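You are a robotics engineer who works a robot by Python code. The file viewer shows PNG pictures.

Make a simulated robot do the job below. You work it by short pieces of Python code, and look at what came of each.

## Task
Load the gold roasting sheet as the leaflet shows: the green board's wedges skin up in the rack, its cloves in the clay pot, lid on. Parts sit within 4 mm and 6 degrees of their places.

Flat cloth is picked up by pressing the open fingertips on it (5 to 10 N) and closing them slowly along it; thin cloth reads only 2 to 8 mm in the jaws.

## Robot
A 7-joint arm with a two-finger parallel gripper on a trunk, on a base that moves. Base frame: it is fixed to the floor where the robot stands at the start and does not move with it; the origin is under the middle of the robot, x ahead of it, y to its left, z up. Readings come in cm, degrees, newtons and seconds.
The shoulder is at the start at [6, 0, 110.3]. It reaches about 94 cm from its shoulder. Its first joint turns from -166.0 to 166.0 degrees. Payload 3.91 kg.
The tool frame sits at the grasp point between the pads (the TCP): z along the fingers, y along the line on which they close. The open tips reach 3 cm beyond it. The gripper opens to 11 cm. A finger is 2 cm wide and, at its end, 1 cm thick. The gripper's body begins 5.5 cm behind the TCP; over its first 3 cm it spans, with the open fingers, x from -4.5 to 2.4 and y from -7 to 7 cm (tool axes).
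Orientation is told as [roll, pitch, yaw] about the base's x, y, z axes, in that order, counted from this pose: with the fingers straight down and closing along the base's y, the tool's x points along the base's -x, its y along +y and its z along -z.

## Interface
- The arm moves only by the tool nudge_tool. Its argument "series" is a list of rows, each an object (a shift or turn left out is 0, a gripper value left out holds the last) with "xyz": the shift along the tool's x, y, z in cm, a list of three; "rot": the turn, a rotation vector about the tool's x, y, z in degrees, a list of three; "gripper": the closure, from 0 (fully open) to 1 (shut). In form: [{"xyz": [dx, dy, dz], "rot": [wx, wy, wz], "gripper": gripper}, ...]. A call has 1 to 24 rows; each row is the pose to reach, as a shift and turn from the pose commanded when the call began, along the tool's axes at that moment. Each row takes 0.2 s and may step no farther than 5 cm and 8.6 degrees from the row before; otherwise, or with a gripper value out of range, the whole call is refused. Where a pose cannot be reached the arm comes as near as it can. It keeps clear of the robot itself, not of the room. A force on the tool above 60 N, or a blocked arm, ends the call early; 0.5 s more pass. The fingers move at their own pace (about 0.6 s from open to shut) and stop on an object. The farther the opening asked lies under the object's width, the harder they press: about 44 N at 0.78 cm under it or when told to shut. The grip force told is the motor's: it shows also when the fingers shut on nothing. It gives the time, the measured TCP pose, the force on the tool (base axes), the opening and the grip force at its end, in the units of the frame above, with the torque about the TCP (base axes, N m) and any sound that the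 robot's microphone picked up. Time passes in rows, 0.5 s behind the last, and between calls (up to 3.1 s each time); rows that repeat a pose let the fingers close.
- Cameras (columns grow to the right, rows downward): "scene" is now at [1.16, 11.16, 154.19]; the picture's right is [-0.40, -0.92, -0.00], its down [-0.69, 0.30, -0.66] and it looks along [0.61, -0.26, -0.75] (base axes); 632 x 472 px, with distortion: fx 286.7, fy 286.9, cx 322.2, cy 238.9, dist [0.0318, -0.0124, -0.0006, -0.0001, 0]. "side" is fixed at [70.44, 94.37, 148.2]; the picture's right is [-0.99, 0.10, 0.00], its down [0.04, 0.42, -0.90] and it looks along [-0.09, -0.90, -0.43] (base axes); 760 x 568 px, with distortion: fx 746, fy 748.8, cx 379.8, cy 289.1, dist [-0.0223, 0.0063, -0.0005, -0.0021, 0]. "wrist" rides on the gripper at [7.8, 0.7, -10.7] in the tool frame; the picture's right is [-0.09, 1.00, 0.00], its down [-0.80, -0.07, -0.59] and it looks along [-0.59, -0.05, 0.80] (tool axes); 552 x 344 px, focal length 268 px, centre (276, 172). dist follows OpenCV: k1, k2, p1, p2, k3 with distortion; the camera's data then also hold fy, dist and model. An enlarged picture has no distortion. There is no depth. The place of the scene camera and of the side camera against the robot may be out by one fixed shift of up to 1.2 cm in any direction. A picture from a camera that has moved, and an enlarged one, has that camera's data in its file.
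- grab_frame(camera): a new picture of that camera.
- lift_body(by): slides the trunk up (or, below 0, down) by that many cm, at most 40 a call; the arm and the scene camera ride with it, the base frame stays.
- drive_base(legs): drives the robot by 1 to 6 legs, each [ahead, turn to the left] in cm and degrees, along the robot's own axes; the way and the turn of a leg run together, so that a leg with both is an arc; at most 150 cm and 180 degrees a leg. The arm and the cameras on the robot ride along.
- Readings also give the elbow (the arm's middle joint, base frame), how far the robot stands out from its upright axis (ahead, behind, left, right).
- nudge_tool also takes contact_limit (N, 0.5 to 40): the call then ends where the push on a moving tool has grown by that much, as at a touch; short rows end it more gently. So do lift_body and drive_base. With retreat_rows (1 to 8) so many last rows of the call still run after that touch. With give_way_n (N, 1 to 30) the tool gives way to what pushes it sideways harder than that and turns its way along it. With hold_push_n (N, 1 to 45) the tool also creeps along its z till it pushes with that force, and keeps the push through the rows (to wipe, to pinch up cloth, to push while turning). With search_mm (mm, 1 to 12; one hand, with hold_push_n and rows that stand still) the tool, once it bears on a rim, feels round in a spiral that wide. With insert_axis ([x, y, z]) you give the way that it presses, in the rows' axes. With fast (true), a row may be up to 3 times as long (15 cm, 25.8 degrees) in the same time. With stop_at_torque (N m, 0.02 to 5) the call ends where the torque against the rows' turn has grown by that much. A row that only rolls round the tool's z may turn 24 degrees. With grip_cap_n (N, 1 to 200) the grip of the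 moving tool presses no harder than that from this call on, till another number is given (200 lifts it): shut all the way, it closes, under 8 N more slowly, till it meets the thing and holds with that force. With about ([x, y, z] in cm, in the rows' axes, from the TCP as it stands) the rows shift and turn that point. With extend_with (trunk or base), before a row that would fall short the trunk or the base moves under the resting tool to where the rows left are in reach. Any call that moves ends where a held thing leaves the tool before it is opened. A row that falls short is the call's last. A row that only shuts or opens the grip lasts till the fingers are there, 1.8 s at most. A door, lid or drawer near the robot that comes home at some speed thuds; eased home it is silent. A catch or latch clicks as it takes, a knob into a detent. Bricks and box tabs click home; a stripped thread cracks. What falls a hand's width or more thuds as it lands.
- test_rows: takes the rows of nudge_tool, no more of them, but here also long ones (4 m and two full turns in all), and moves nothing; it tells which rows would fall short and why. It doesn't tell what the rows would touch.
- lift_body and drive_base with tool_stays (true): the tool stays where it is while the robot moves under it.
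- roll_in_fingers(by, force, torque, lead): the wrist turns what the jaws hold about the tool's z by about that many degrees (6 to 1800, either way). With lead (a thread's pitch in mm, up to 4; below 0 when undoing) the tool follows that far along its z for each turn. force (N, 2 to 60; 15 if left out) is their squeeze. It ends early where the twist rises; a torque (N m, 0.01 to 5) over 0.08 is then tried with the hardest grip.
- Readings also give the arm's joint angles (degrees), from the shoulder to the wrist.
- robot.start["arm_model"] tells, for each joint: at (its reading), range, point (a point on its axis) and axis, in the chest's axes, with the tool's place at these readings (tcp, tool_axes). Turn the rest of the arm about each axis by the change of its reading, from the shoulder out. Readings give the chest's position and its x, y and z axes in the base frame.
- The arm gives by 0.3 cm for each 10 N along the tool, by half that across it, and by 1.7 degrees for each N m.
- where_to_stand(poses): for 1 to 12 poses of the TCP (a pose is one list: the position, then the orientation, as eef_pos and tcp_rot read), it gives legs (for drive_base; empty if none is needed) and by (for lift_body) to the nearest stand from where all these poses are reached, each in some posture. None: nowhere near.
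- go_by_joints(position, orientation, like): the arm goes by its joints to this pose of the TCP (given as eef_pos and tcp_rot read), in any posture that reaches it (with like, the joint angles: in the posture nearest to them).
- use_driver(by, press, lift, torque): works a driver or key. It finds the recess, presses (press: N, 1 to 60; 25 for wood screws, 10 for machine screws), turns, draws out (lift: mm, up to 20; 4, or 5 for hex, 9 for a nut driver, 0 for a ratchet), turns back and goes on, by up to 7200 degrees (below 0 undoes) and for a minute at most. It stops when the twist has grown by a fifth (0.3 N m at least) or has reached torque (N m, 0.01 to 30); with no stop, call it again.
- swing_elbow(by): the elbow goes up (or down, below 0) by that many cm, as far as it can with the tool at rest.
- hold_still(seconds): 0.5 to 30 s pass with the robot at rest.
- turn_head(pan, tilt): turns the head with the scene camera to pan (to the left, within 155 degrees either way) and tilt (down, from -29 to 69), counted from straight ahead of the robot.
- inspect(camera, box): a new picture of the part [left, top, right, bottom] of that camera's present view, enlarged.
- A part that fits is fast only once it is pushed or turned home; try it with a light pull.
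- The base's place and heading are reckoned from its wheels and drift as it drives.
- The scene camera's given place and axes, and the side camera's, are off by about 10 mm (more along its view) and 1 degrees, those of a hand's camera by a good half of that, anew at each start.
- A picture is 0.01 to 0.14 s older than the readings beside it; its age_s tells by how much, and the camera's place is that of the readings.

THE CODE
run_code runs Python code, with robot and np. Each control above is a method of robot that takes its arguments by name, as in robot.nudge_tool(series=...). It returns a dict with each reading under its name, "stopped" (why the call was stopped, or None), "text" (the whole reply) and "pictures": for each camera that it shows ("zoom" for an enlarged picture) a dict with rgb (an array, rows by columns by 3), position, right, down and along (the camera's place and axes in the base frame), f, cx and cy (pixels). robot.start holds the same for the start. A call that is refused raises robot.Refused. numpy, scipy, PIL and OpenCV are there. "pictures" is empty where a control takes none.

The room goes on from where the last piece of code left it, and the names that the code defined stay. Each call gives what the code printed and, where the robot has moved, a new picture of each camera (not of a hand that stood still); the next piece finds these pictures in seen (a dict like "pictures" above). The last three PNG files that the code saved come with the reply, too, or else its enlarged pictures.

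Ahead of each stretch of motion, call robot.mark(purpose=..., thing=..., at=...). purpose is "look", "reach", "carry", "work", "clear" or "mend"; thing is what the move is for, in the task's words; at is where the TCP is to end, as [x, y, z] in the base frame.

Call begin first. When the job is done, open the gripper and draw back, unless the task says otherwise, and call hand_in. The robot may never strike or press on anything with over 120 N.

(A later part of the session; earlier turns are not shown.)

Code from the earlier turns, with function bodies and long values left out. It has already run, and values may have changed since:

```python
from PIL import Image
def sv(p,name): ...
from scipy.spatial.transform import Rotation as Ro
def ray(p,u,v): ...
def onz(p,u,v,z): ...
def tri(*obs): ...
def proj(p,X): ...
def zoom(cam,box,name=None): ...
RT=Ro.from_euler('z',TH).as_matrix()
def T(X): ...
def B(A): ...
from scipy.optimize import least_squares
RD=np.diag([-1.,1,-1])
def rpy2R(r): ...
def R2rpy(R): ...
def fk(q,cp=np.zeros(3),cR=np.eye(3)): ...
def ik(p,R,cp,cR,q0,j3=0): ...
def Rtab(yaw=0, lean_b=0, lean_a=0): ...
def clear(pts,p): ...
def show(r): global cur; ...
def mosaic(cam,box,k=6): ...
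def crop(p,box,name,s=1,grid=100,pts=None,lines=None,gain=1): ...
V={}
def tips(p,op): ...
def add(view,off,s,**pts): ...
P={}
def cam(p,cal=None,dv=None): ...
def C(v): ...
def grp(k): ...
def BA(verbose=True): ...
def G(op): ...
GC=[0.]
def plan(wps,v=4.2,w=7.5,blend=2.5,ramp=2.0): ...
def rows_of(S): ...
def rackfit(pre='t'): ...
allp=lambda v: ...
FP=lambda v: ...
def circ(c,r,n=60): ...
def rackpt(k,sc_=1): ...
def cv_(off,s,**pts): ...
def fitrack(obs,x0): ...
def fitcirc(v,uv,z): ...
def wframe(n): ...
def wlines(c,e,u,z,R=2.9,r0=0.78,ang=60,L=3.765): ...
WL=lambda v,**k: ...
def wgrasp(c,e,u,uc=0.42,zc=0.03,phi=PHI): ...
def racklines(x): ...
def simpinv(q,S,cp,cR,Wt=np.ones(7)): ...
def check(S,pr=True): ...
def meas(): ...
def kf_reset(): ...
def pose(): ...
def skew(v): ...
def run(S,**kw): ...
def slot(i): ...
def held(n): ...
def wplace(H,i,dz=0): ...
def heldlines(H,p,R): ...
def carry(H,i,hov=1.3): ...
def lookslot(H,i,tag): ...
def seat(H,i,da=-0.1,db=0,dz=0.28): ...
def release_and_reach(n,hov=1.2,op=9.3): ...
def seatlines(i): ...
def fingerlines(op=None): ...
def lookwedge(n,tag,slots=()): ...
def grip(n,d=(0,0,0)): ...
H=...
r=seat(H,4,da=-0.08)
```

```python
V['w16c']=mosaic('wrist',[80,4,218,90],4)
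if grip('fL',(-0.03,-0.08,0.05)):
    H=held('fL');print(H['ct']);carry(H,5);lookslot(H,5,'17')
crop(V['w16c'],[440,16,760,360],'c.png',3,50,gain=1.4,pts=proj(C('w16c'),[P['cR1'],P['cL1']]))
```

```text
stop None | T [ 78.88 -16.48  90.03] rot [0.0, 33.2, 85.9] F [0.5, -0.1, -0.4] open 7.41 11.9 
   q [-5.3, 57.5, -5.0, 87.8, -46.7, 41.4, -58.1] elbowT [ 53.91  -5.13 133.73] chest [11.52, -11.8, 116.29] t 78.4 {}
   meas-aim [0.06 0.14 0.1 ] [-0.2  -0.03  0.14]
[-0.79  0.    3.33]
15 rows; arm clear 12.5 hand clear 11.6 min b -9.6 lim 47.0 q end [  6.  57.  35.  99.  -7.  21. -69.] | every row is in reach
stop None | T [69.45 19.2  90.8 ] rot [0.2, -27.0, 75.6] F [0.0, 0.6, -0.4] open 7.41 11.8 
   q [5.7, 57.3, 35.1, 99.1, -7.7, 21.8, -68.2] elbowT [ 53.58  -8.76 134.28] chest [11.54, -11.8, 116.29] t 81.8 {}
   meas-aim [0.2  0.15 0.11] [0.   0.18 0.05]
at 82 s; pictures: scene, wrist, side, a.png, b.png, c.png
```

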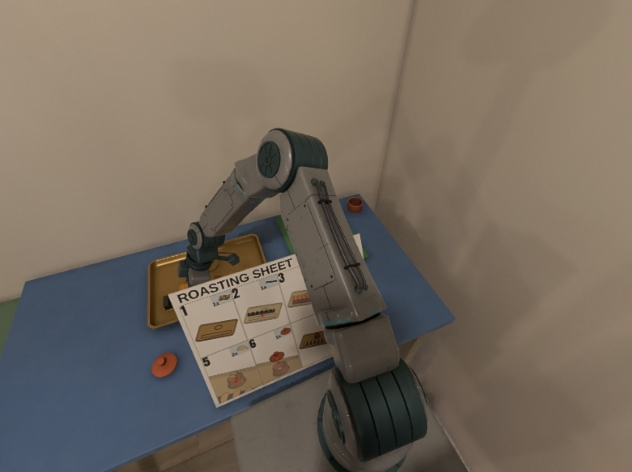

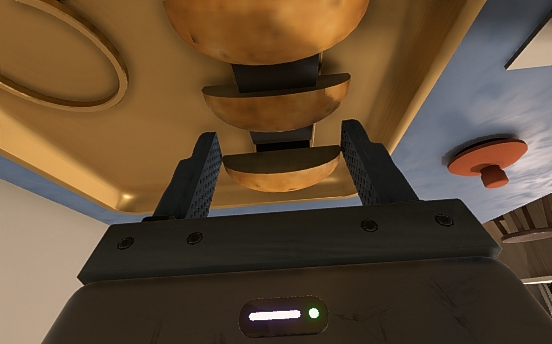

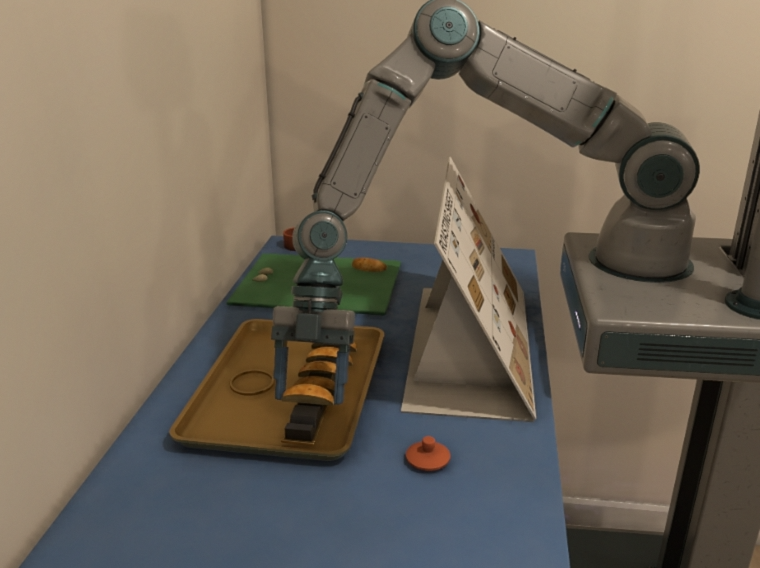

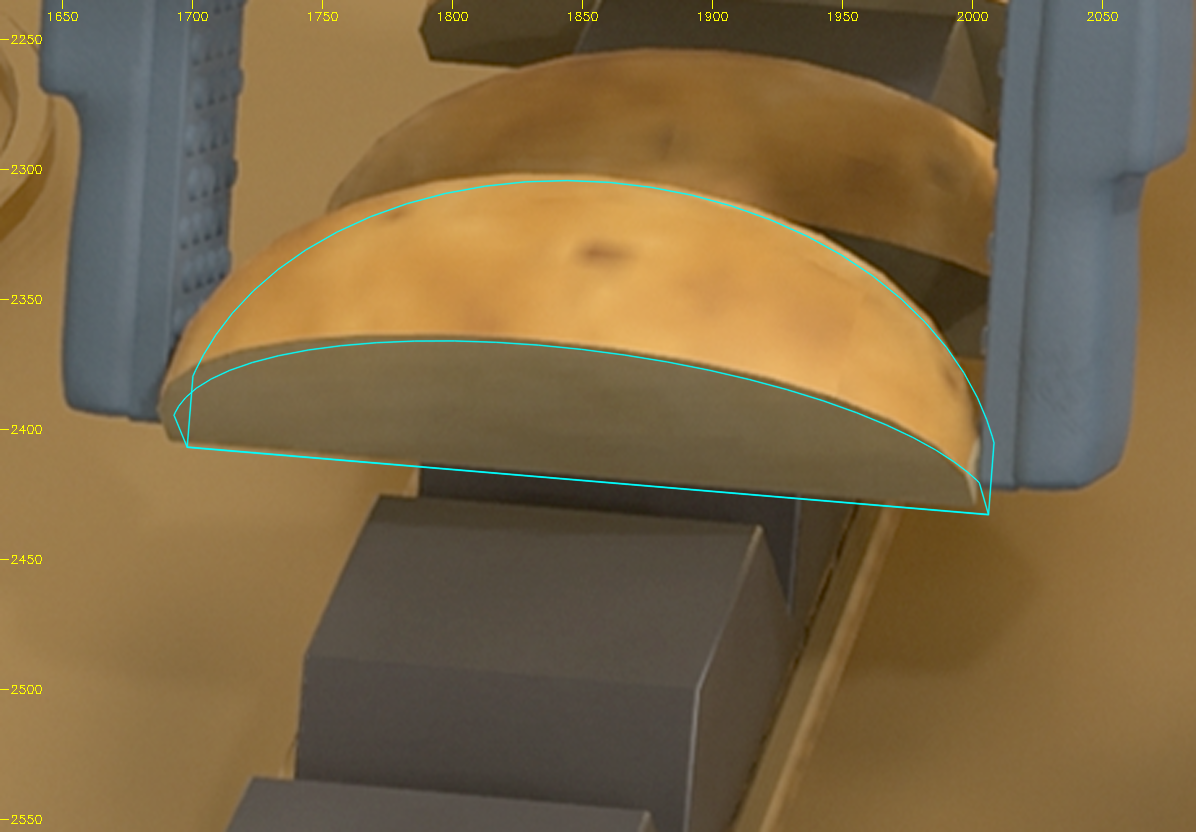

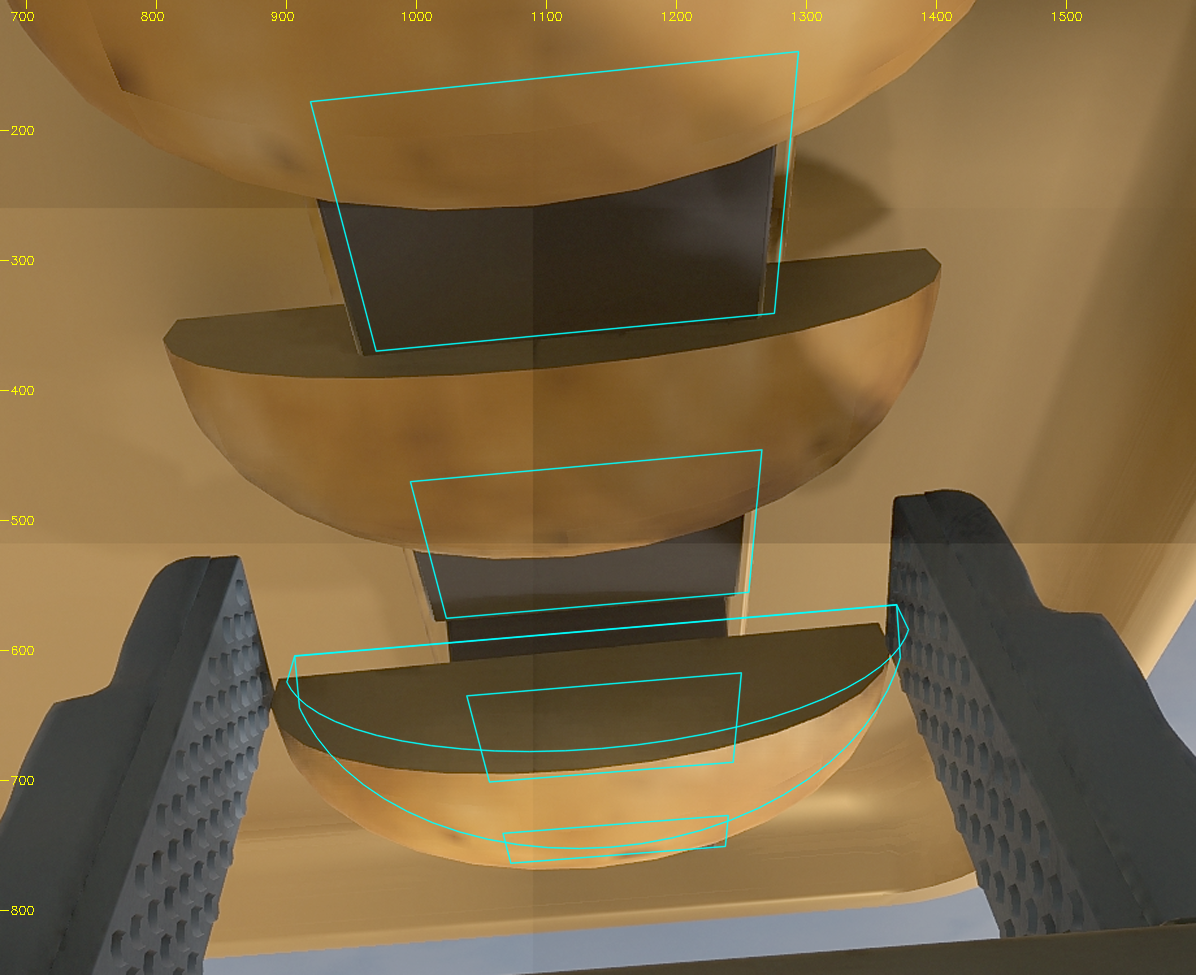

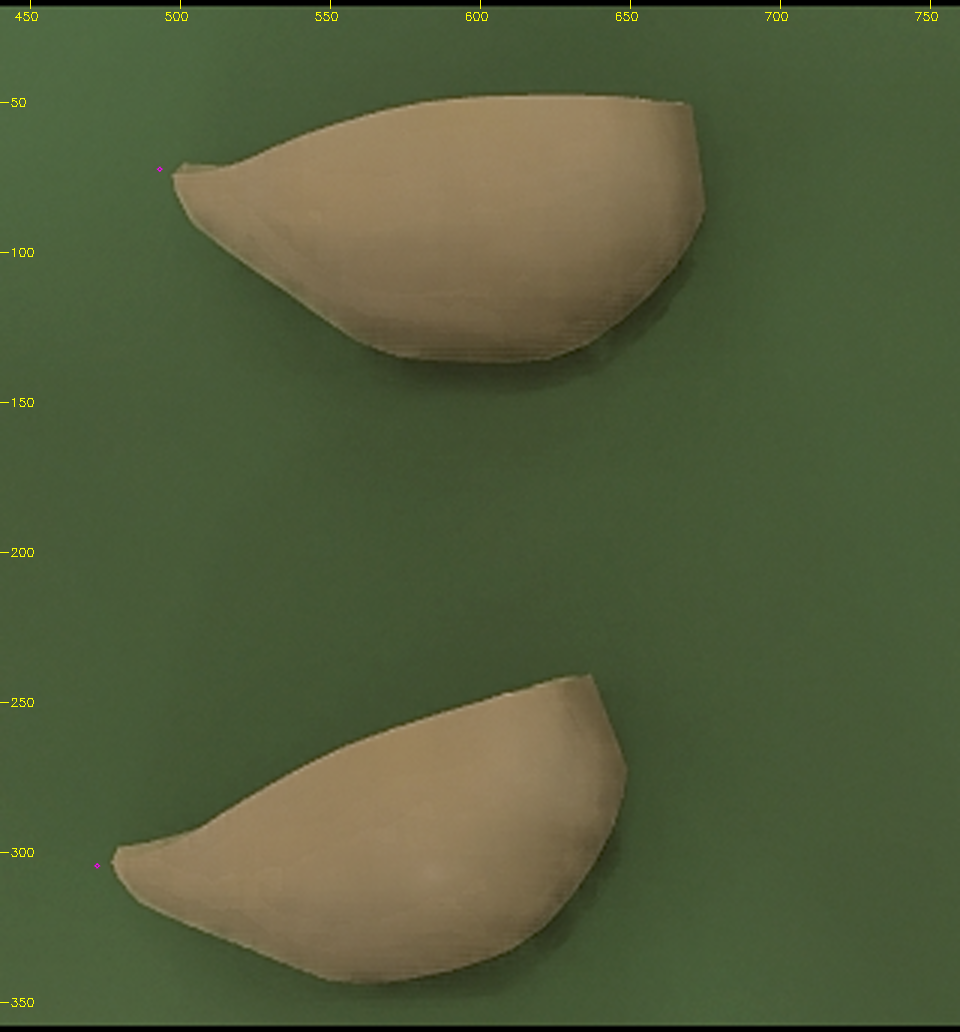

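```python
V['w17l']=mosaic('wrist',[414,115,552,201],4)
r=seat(H,5,da=-0.1,db=-0.1,dz=0.13)
if r['stopped'] is None:
    release_and_reach('nR'); lookwedge('nR','18',[1,2,3,4,5])
```

```text
stop None | T [69.31 18.94 89.58] rot [0.1, -27.0, 75.7] F [-0.1, 1.2, 0.0] open 7.41 11.9 
   q [5.8, 58.6, 34.6, 99.2, -8.2, 20.7, -68.6] elbowT [ 53.94  -9.43 133.5 ] chest [11.51, -11.8, 116.29] t 83.0 {}
   meas-aim [ 0.16 -0.01  0.06] [0.   0.09 0.11]
stop None | T [69.19 18.91 92.7 ] rot [0.1, -27.0, 75.7] F [0.9, -0.5, 0.4] open 9.33 0.1 
   q [6.8, 54.9, 36.1, 100.3, -7.4, 23.1, -67.8] elbowT [ 52.87  -9.58 135.68] chest [11.52, -11.8, 116.29] t 84.5 {}
   meas-aim [-0.01 -0.04 -0.04] [-0.01  0.07  0.11]
16 rows; arm clear 12.9 hand clear 11.2 min b -23.3 lim 40.0 q end [  6.  51. -10. 101. -46.  36. -52.] | every row is in reach
stop None | T [ 68.77 -30.56  91.18] rot [0.0, 33.0, 67.2] F [0.5, 0.2, -1.2] open 9.33 0.2 
   q [5.8, 51.3, -10.0, 101.4, -46.6, 36.1, -51.4] elbowT [ 52.01 -11.83 137.18] chest [11.52, -11.81, 116.29] t 88.1 {}
   meas-aim [ 0.11 -0.04  0.1 ] [-0.   -0.    0.14]
at 88 s; pictures: scene, wrist, side, a.png, b.png, c.png
```

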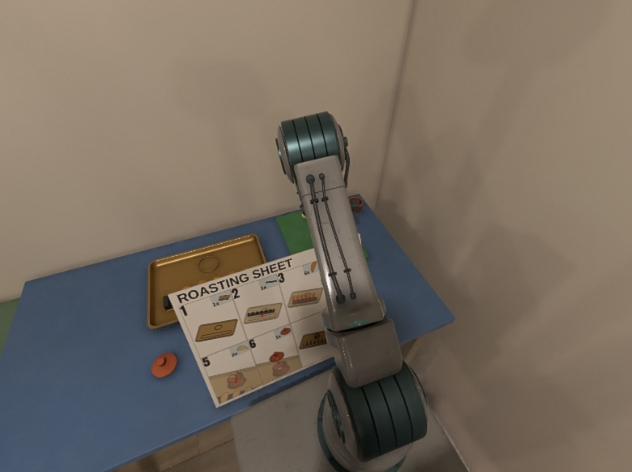

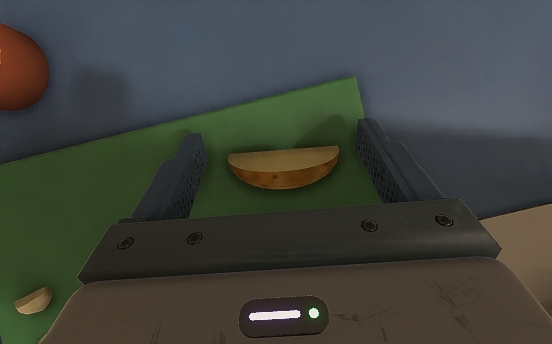

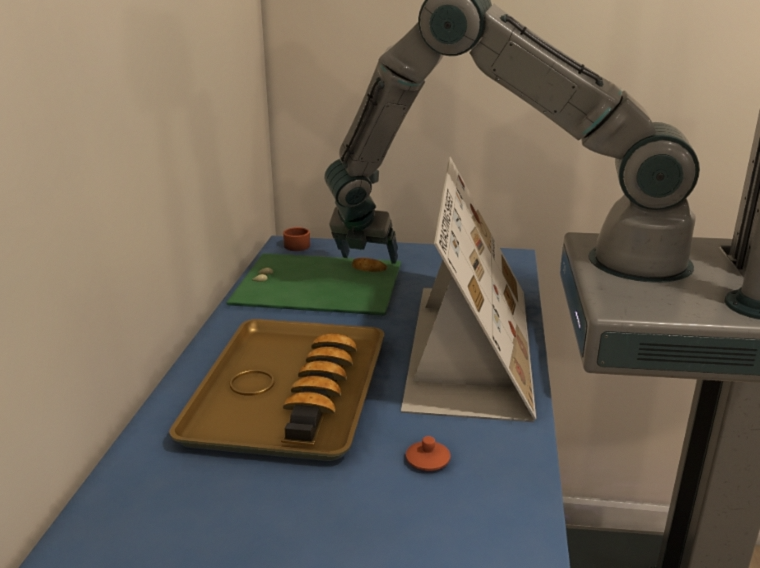

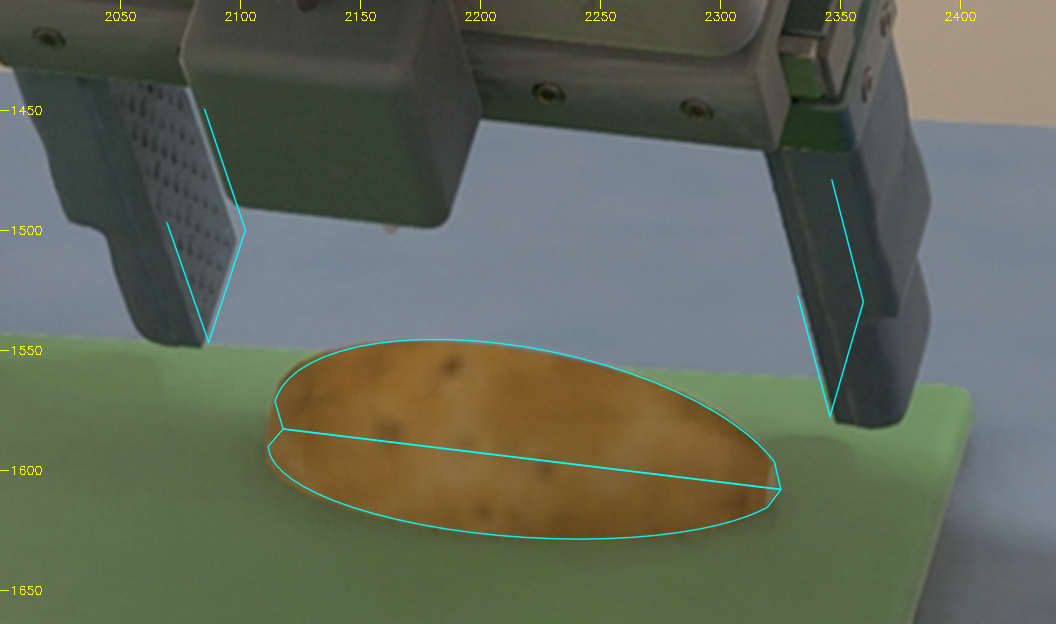

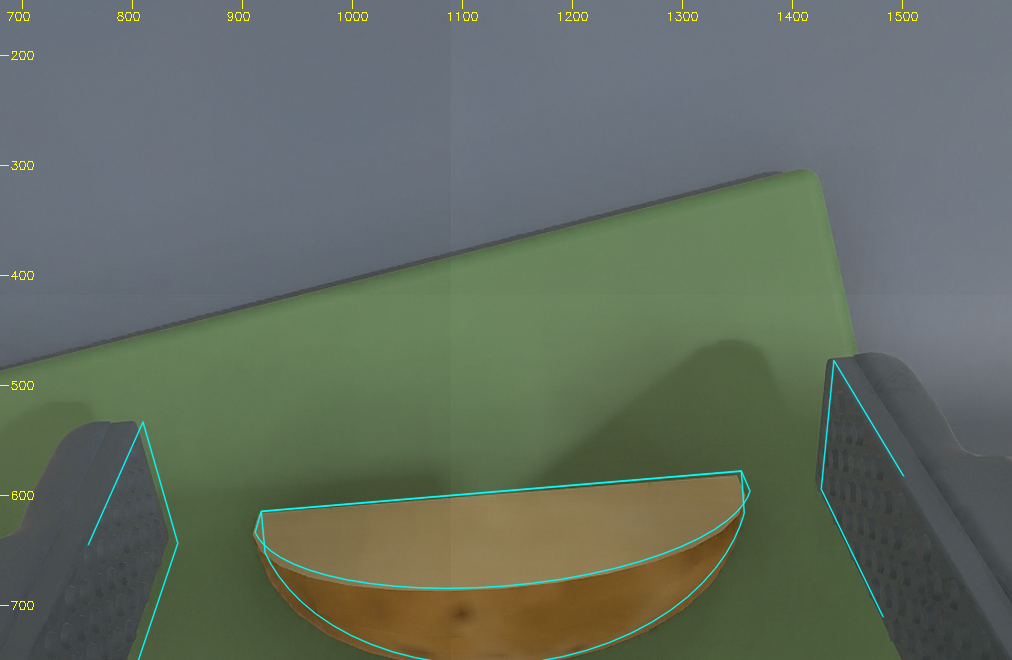

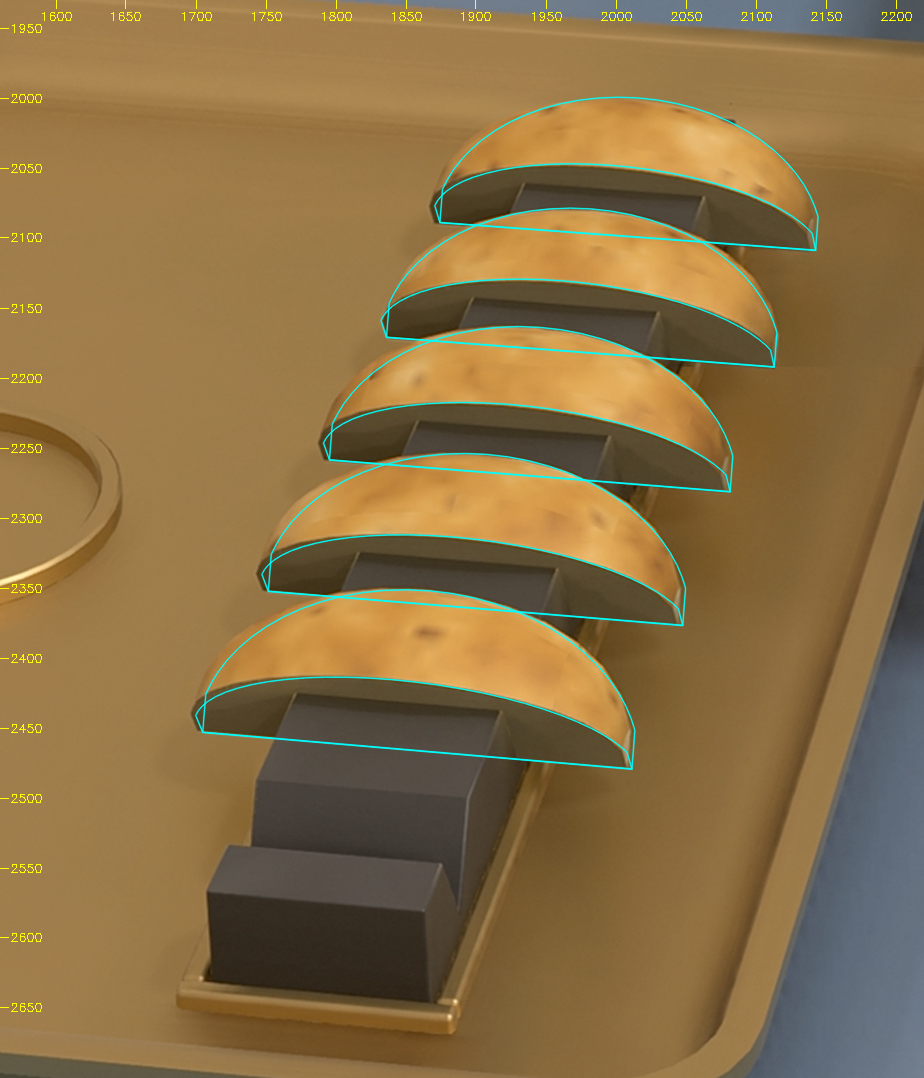

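```python
V['w18p']=mosaic('wrist',[0,10,184,125],3)
if grip('nR',(-0.03,0.05,0.02)):
    H=held('nR');print(H['ct']);carry(H,6);lookslot(H,6,'19')
```

```text
stop None | T [ 68.54 -30.43  89.81] rot [0.0, 33.1, 67.1] F [-0.7, 0.0, 0.3] open 7.39 12.9 
   q [5.4, 52.8, -10.4, 101.2, -47.0, 35.1, -50.3] elbowT [ 52.49 -11.73 136.33] chest [11.52, -11.81, 116.29] t 90.6 {}
   meas-aim [-0.1   0.04 -0.09] [-0.1   0.02  0.04]
[-0.66  0.    3.3 ]
19 rows; arm clear 12.5 hand clear 11.3 min b -23.2 lim 40.0 q end [  0.  59.  34.  95.  -9.  22. -63.] | every row is in reach
stop None | T [69.28 23.59 90.73] rot [0.0, -26.8, 75.6] F [0.3, -0.4, -0.2] open 7.39 12.0 
   q [0.3, 58.6, 34.6, 95.5, -9.9, 21.9, -62.2] elbowT [ 54.14  -5.7  133.43] chest [11.54, -11.8, 116.29] t 94.8 {}
   meas-aim [-0.02 -0.03  0.01] [-0.2   0.   -0.04]
at 95 s; pictures: scene, wrist, side, a.png, b.png
```

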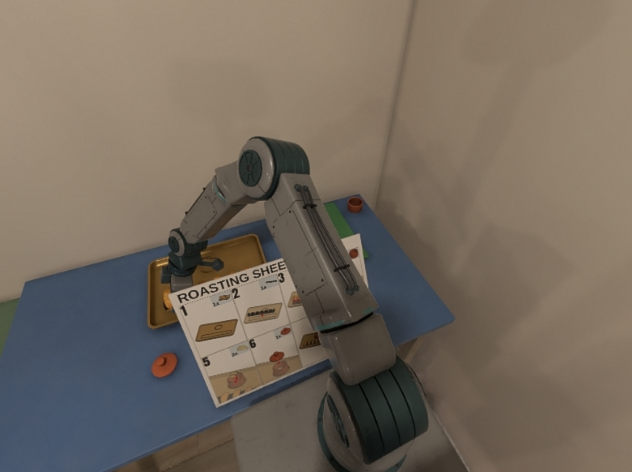

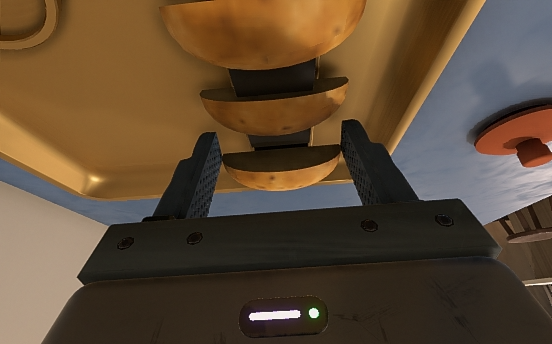

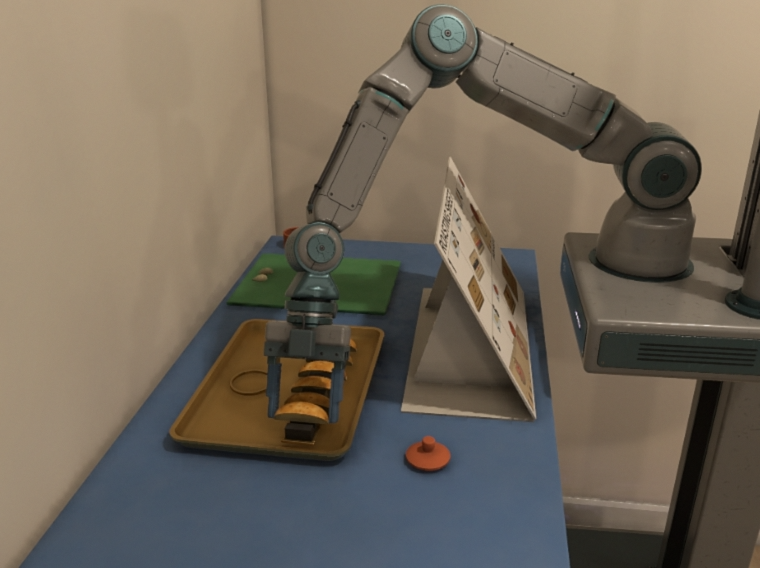

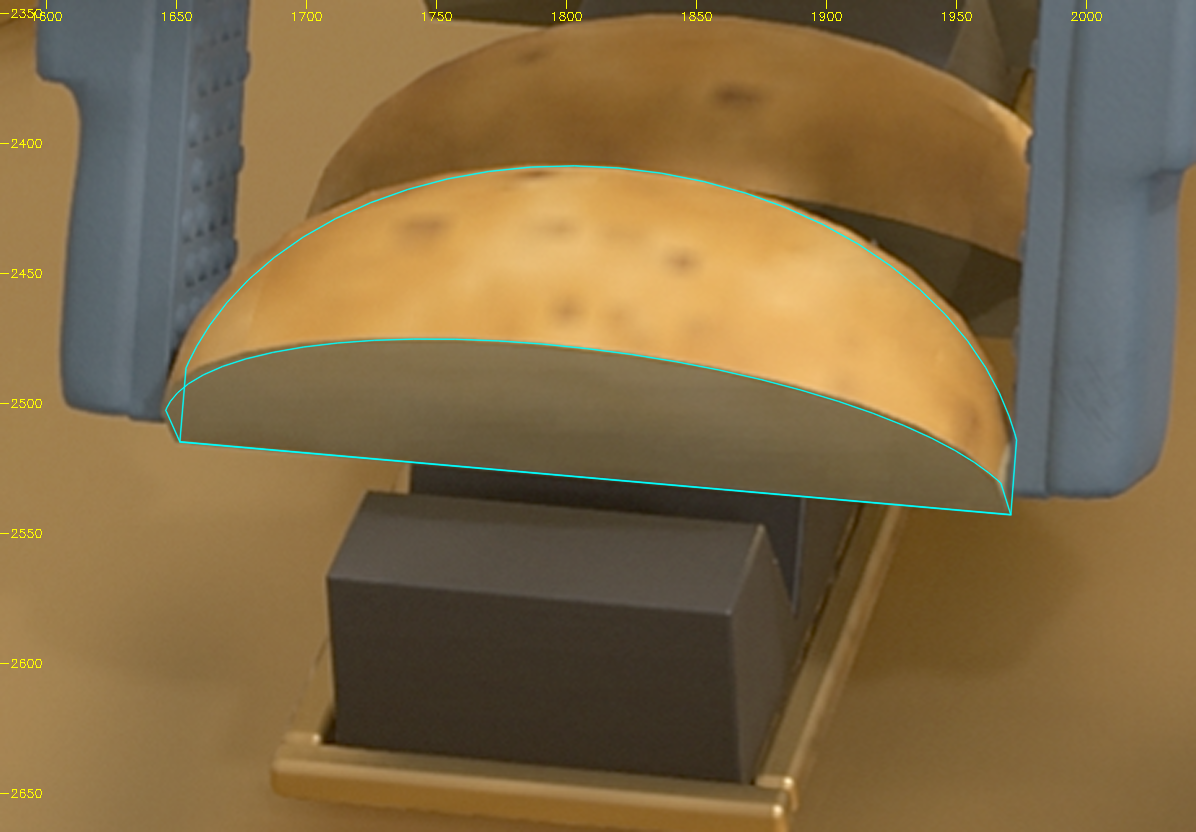

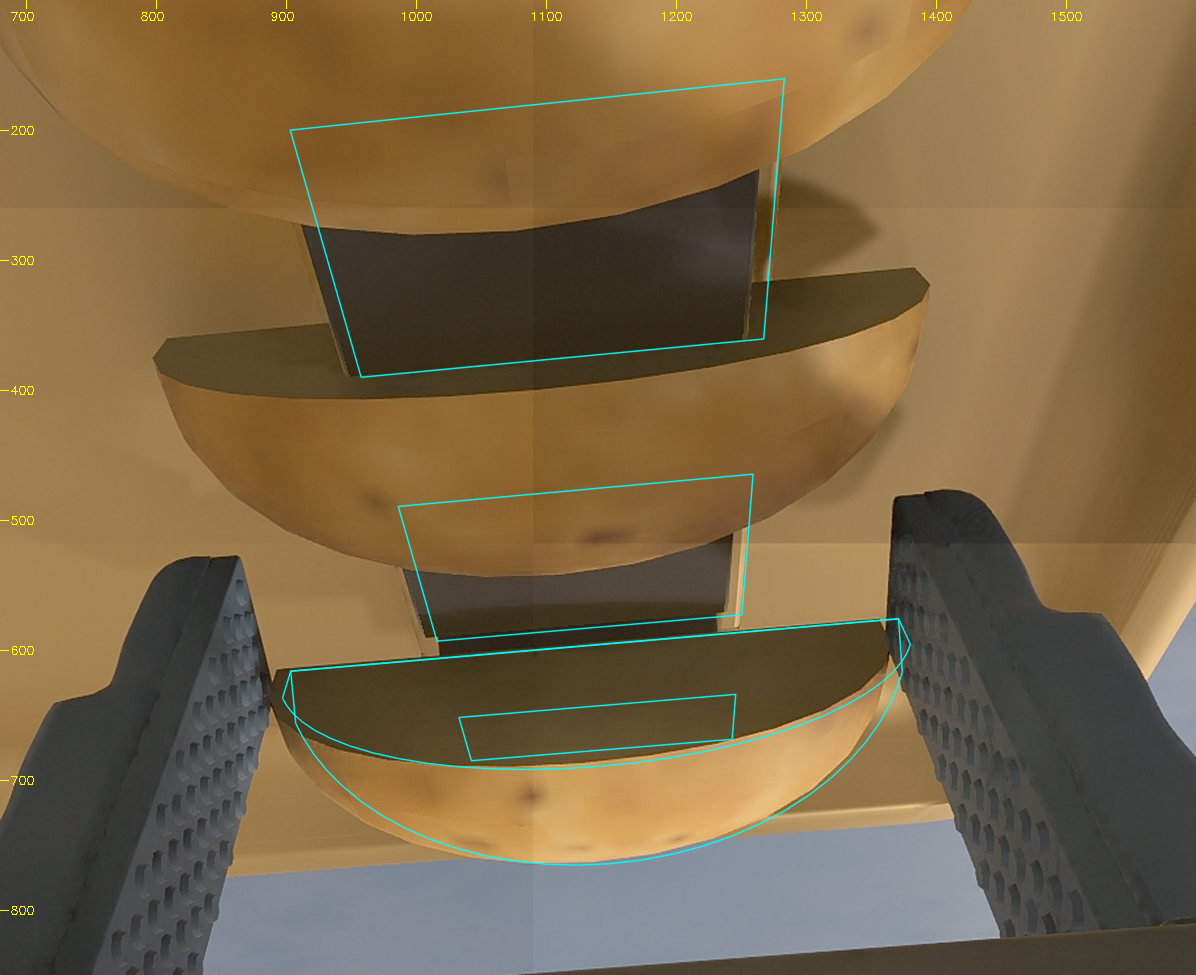

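```python
r=seat(H,6,da=0,db=0,dz=0.2)
V['h20']=mosaic('scene',[290,180,395,258],6);V['s20']=mosaic('side',[230,205,356,299],6)
im1=crop(V['s20'],[1660,1330,1900,1530],None,3,50,gain=1.4);im2=crop(V['h20'],[2060,1160,2204,1280],None,5,50,gain=1.4)
Image.fromarray(np.hstack([im1,im2])).save('a.png')
crop(V['w15r'],[150,135,640,480],'b.png',2.4,50,gain=1.3,lines=[proj(C('w15r'),circ(P['Fring'],3.3))])
crop(V['w17l'],[1720,480,2208,800],'c.png',2.4,50,gain=1.6)
```

```text
stop None | T [69.41 23.62 89.56] rot [0.1, -26.8, 75.7] F [-0.2, -0.5, 0.2] open 7.39 12.6 
   q [-0.1, 59.8, 34.2, 95.0, -10.3, 21.2, -62.4] elbowT [ 54.46  -5.7  132.77] chest [11.52, -11.8, 116.29] t 96.0 {}
   meas-aim [ 0.11  0.01 -0.06] [-0.2   0.09  0.11]
at 96 s; pictures: scene, wrist, side, a.png, b.png, c.png
```

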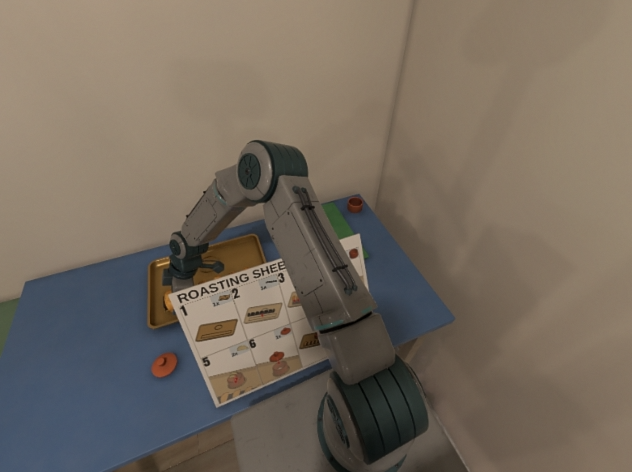

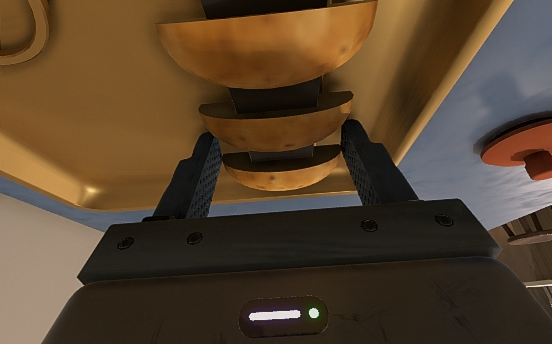

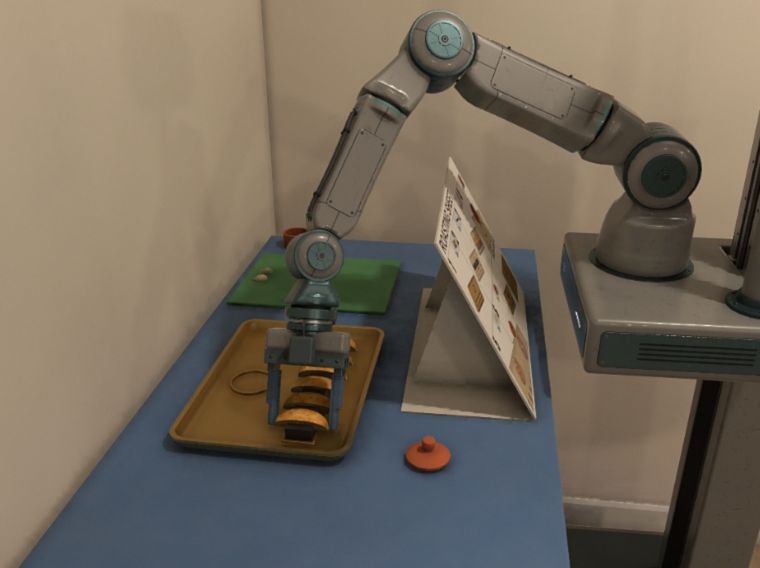

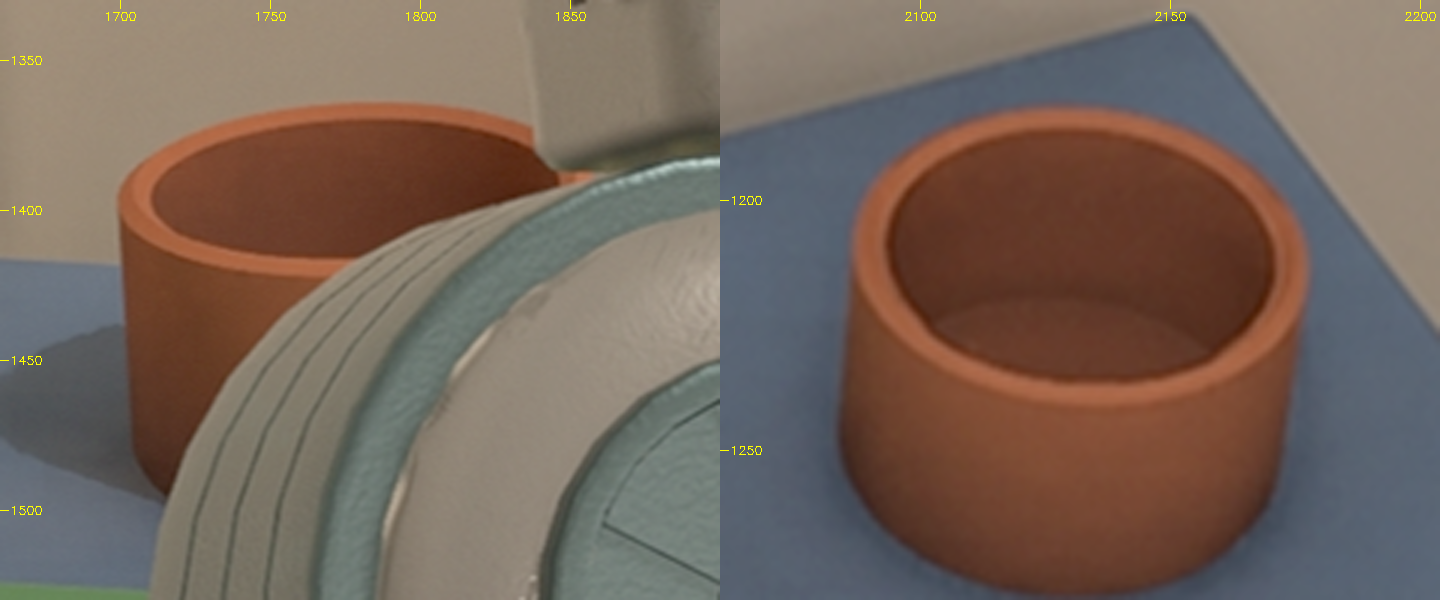

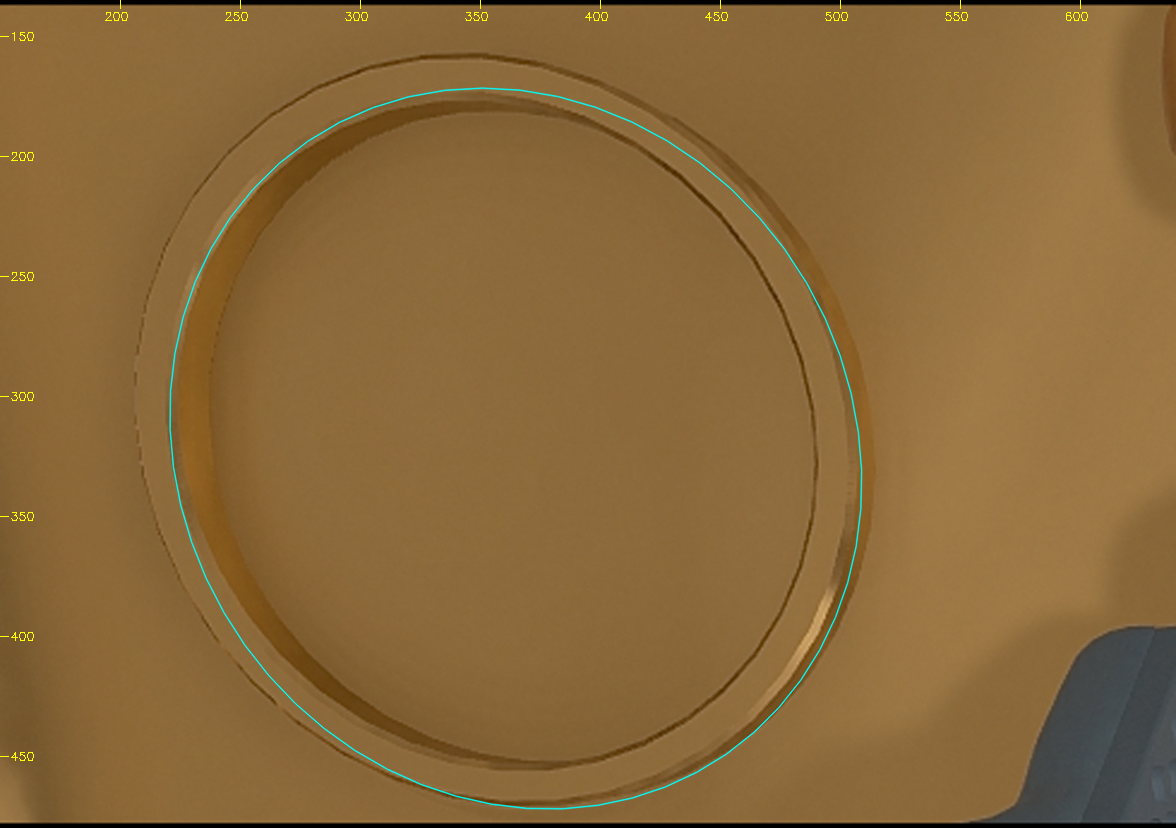

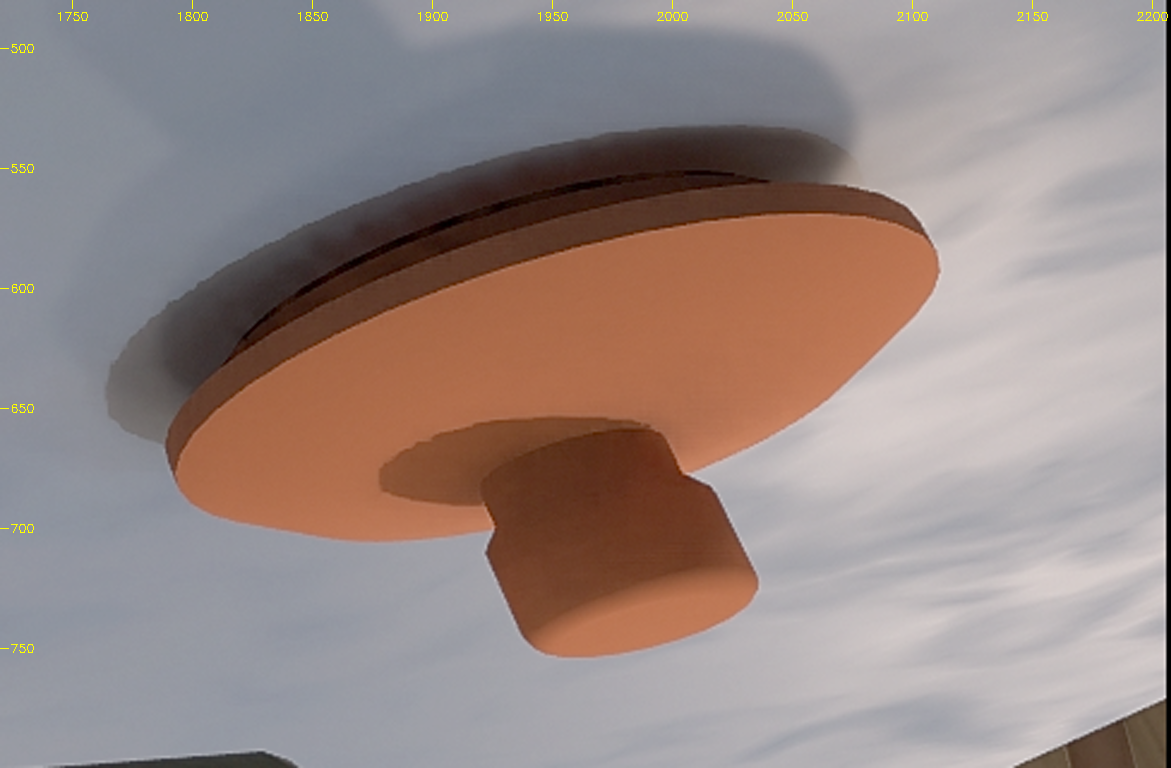

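```python
def px(off,s,L): return [((u+.5)/s-.5+off[0],(v+.5)/s-.5+off[1]) for u,v in L]
def fitc(obs,z0,fixz=False):
    def f(x): return np.concatenate([np.linalg.norm(np.array([onz(C(v),u,w,x[2]) for u,w in L])[:,:2]-x[:2],axis=1)-x[3] for v,L in obs.items()]+[[(x[2]-z0)*(100 if fixz else 1e-3)]])
    v,L=list(obs.items())[0];c=np.mean([onz(C(v),u,w,z0) for u,w in L],0)
    s=least_squares(f,np.r_[c,3]);print('circle',T(s.x[:3]),'r',s.x[3].round(2),'res',s.fun.std().round(3));return s.x[:3],s.x[3]
POT,rp=fitc({'s20':px((1660,1330),3,[(118,198),(355,102),(300,278),(200,264),(200,129),(500,119)]),'s1':px((1350,1320),1,[(508,70),(349.5,76)]),'h20':px((2060,1160),5,[(851-720,245),(1062-720,104),(1309-720,268),(1095-720,408),(920-720,354),(1240-720,167)])},89.3)
fitc({'s20':px((1660,1330),3,[(150,195),(360,119),(300,258),(220,142),(200,242),(559,182)]),'h20':px((2060,1160),5,[(886-720,245),(1065-720,126),(1276-720,264),(1092-720,383)])},89.3)
fitc({'w15r':px((150,135),2.4,[(817,460),(720,692),(540,766),(680,181),(780,309),(470,97),(176,410),(230,612),(260,187),(350,715)])},86.7,True)
fitc({'s1':px((1300,2000),1.5,[(141,441),(499,418),(340,335),(300,529),(220,356),(420,505),(440,353),(200,513)])},86.7,True)
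RING,rr=fitc({'w15r':px((150,135),2.4,[(817,460),(720,692),(540,766),(680,181),(780,309),(470,97),(176,410),(230,612),(260,187),(350,715)]),'s1':px((1300,2000),1.5,[(141,441),(499,418),(340,335),(300,529),(220,356),(420,505),(440,353),(200,513)])},86.7)
crop(V['w18p'],[0,30,300,375],'a.png',2.4,50,gain=1.3,lines=[proj(C('w18p'),circ([POT[0],POT[1],z],rp)) for z in(POT[2],85.9)])
crop(V['s1'],[1350,2190,1680,2400],'b.png',3,50,lines=[proj(C('s1'),circ(RING,rr))])
```

```text
circle [ 86.48 -41.98  89.31] r 2.94 res 0.056
circle [ 86.49 -42.03  89.3 ] r 2.47 res 0.041
circle [79.94 14.31 86.7 ] r 3.05 res 0.031
circle [79.8  14.53 86.7 ] r 3.06 res 0.051
circle [79.97 14.3  86.55] r 3.07 res 0.065
at 96 s; pictures: a.png, b.png
```

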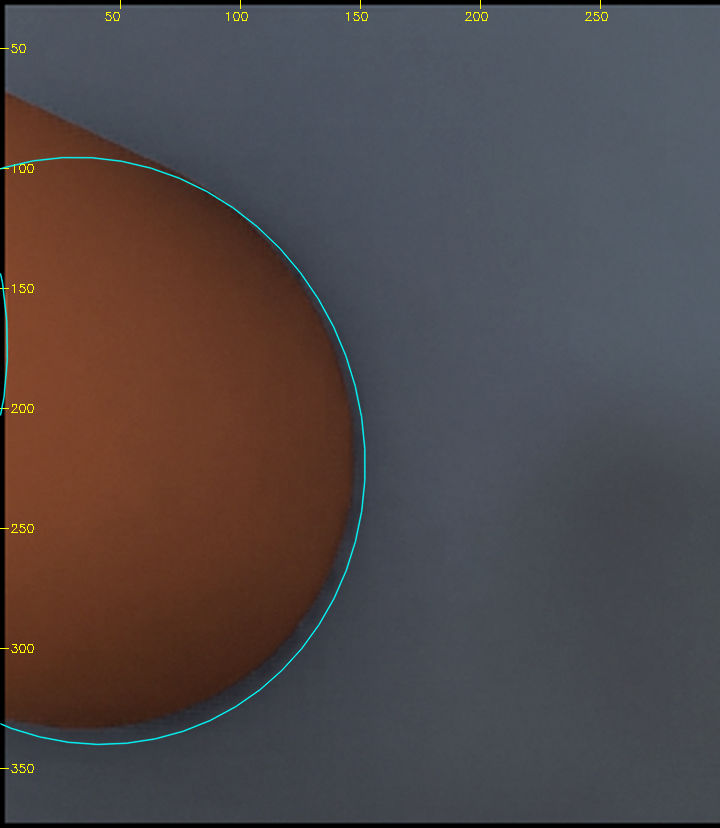

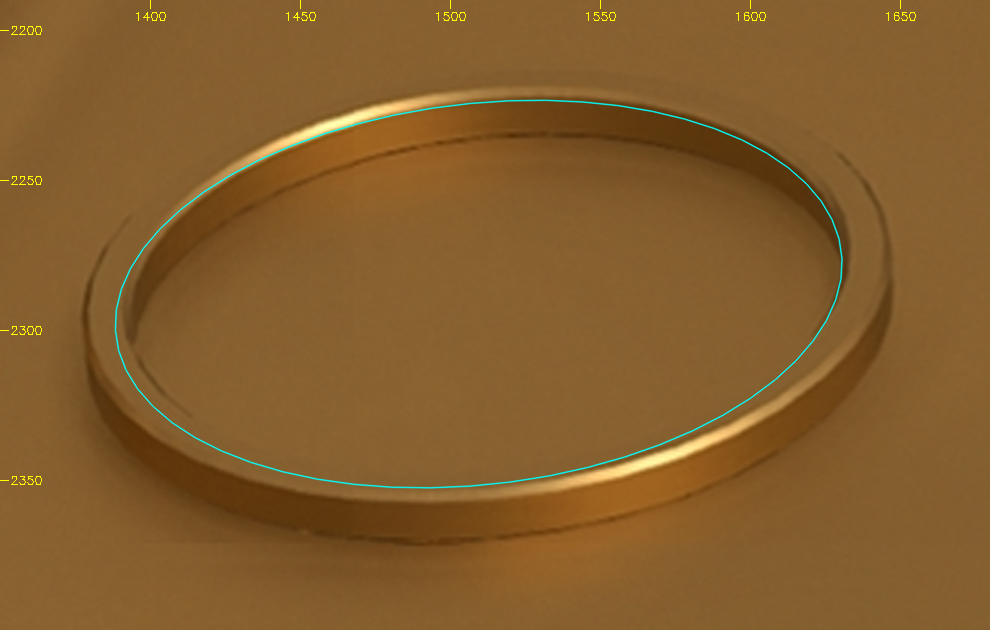

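```python
hs=dict(seen['scene']);hs['cam']='scene';ss=dict(seen['side']);ss['cam']='side'
o1,d1=ray(cam(hs),405,62);o2,d2=ray(cam(ss),268,120)
t=np.linalg.solve(np.array([d1[:2],-d2[:2]]).T,(o2-o1)[:2]);print('wall corner',T(o1+t[0]*d1))
def Rlean(yaw,lean): return RT@Ro.from_euler('z',yaw,degrees=True).as_matrix()@Ro.from_euler('y',-lean,degrees=True).as_matrix()@RD
POT=B([86.52,-42.05,89.3]);RING=B([79.88,14.38,86.65])
Rg=Rlean(-15,18);pg=np.r_[POT[:2],88.4]-Rg[:,2]*1.95
p,R=pose()
robot.mark(purpose='clear',thing='wedge',at=list(p+[0,0,3.2]))
GC[0]=G(9.3)
run([(p,R,G(9.3))]+plan([(p+[0,0,3.2],R,None)],v=3,ramp=1))
p,R=pose()
S=plan([(p+B([0,-1,4]),R,None),(pg+B([-1,3,8]),Rg,G(8.2)),(pg+[0,0,3],None,None)],blend=3)
if check(S):
    robot.mark(purpose='reach',thing='clay pot',at=list(pg)); run(S)
    V['w21']=mosaic('wrist',[160,30,410,215],4);V['s21']=mosaic('side',[235,180,361,274],6);V['sr']=mosaic('side',[255,318,381,460],6)
    L=[circ([POT[0],POT[1],z],r_) for z,r_ in((89.3,2.9),(89.3,2.47),(85.9,2.9))]+fingerlines()
    crop(V['w21'],[680,120,1600,860],'a.png',1.2,gain=1.4,lines=[proj(C('w21'),l) for l in L])
    crop(V['s21'],[1600,1200,1980,1550],'b.png',2.4,50,gain=1.4,lines=[proj(C('s21'),l) for l in L])
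    crop(V['sr'],[1560,1930,2220,2700],'c.png',1.4,50,gain=1.4,lines=[proj(C('sr'),l) for i in range(1,7) for l in seatlines(i)])
```

```text
wall corner [ 96.41 -59.54 131.82]
stop None | T [69.17 23.51 92.77] rot [-0.1, -27.0, 75.6] F [-0.7, -0.1, 0.1] open 9.32 0.1 
   q [1.1, 56.2, 35.7, 96.4, -9.5, 23.3, -61.7] elbowT [ 53.3   -6.25 135.  ] chest [11.52, -11.79, 116.29] t 97.5 {}
   meas-aim [-0.17 -0.11 -0.02] [ 0.04 -0.1  -0.08]
20 rows; arm clear 13.5 hand clear 11.9 min b -40.8 lim 42.0 q end [ 28.  66.  -2.  57.   9.  40. -18.] | every row is in reach
stop None | T [ 85.92 -41.96  93.43] rot [-0.1, -18.3, -28.5] F [-1.0, -0.2, 0.9] open 8.14 0.0 
   q [28.2, 65.5, -2.0, 57.5, 9.1, 39.5, -18.9] elbowT [ 52.17 -25.22 128.57] chest [11.5, -11.81, 116.33] t 102.0 {}
   meas-aim [-0.01 -0.07  0.18] [-0.17 -0.27  0.17]
at 102 s; pictures: scene, wrist, side, a.png, b.png, c.png
```

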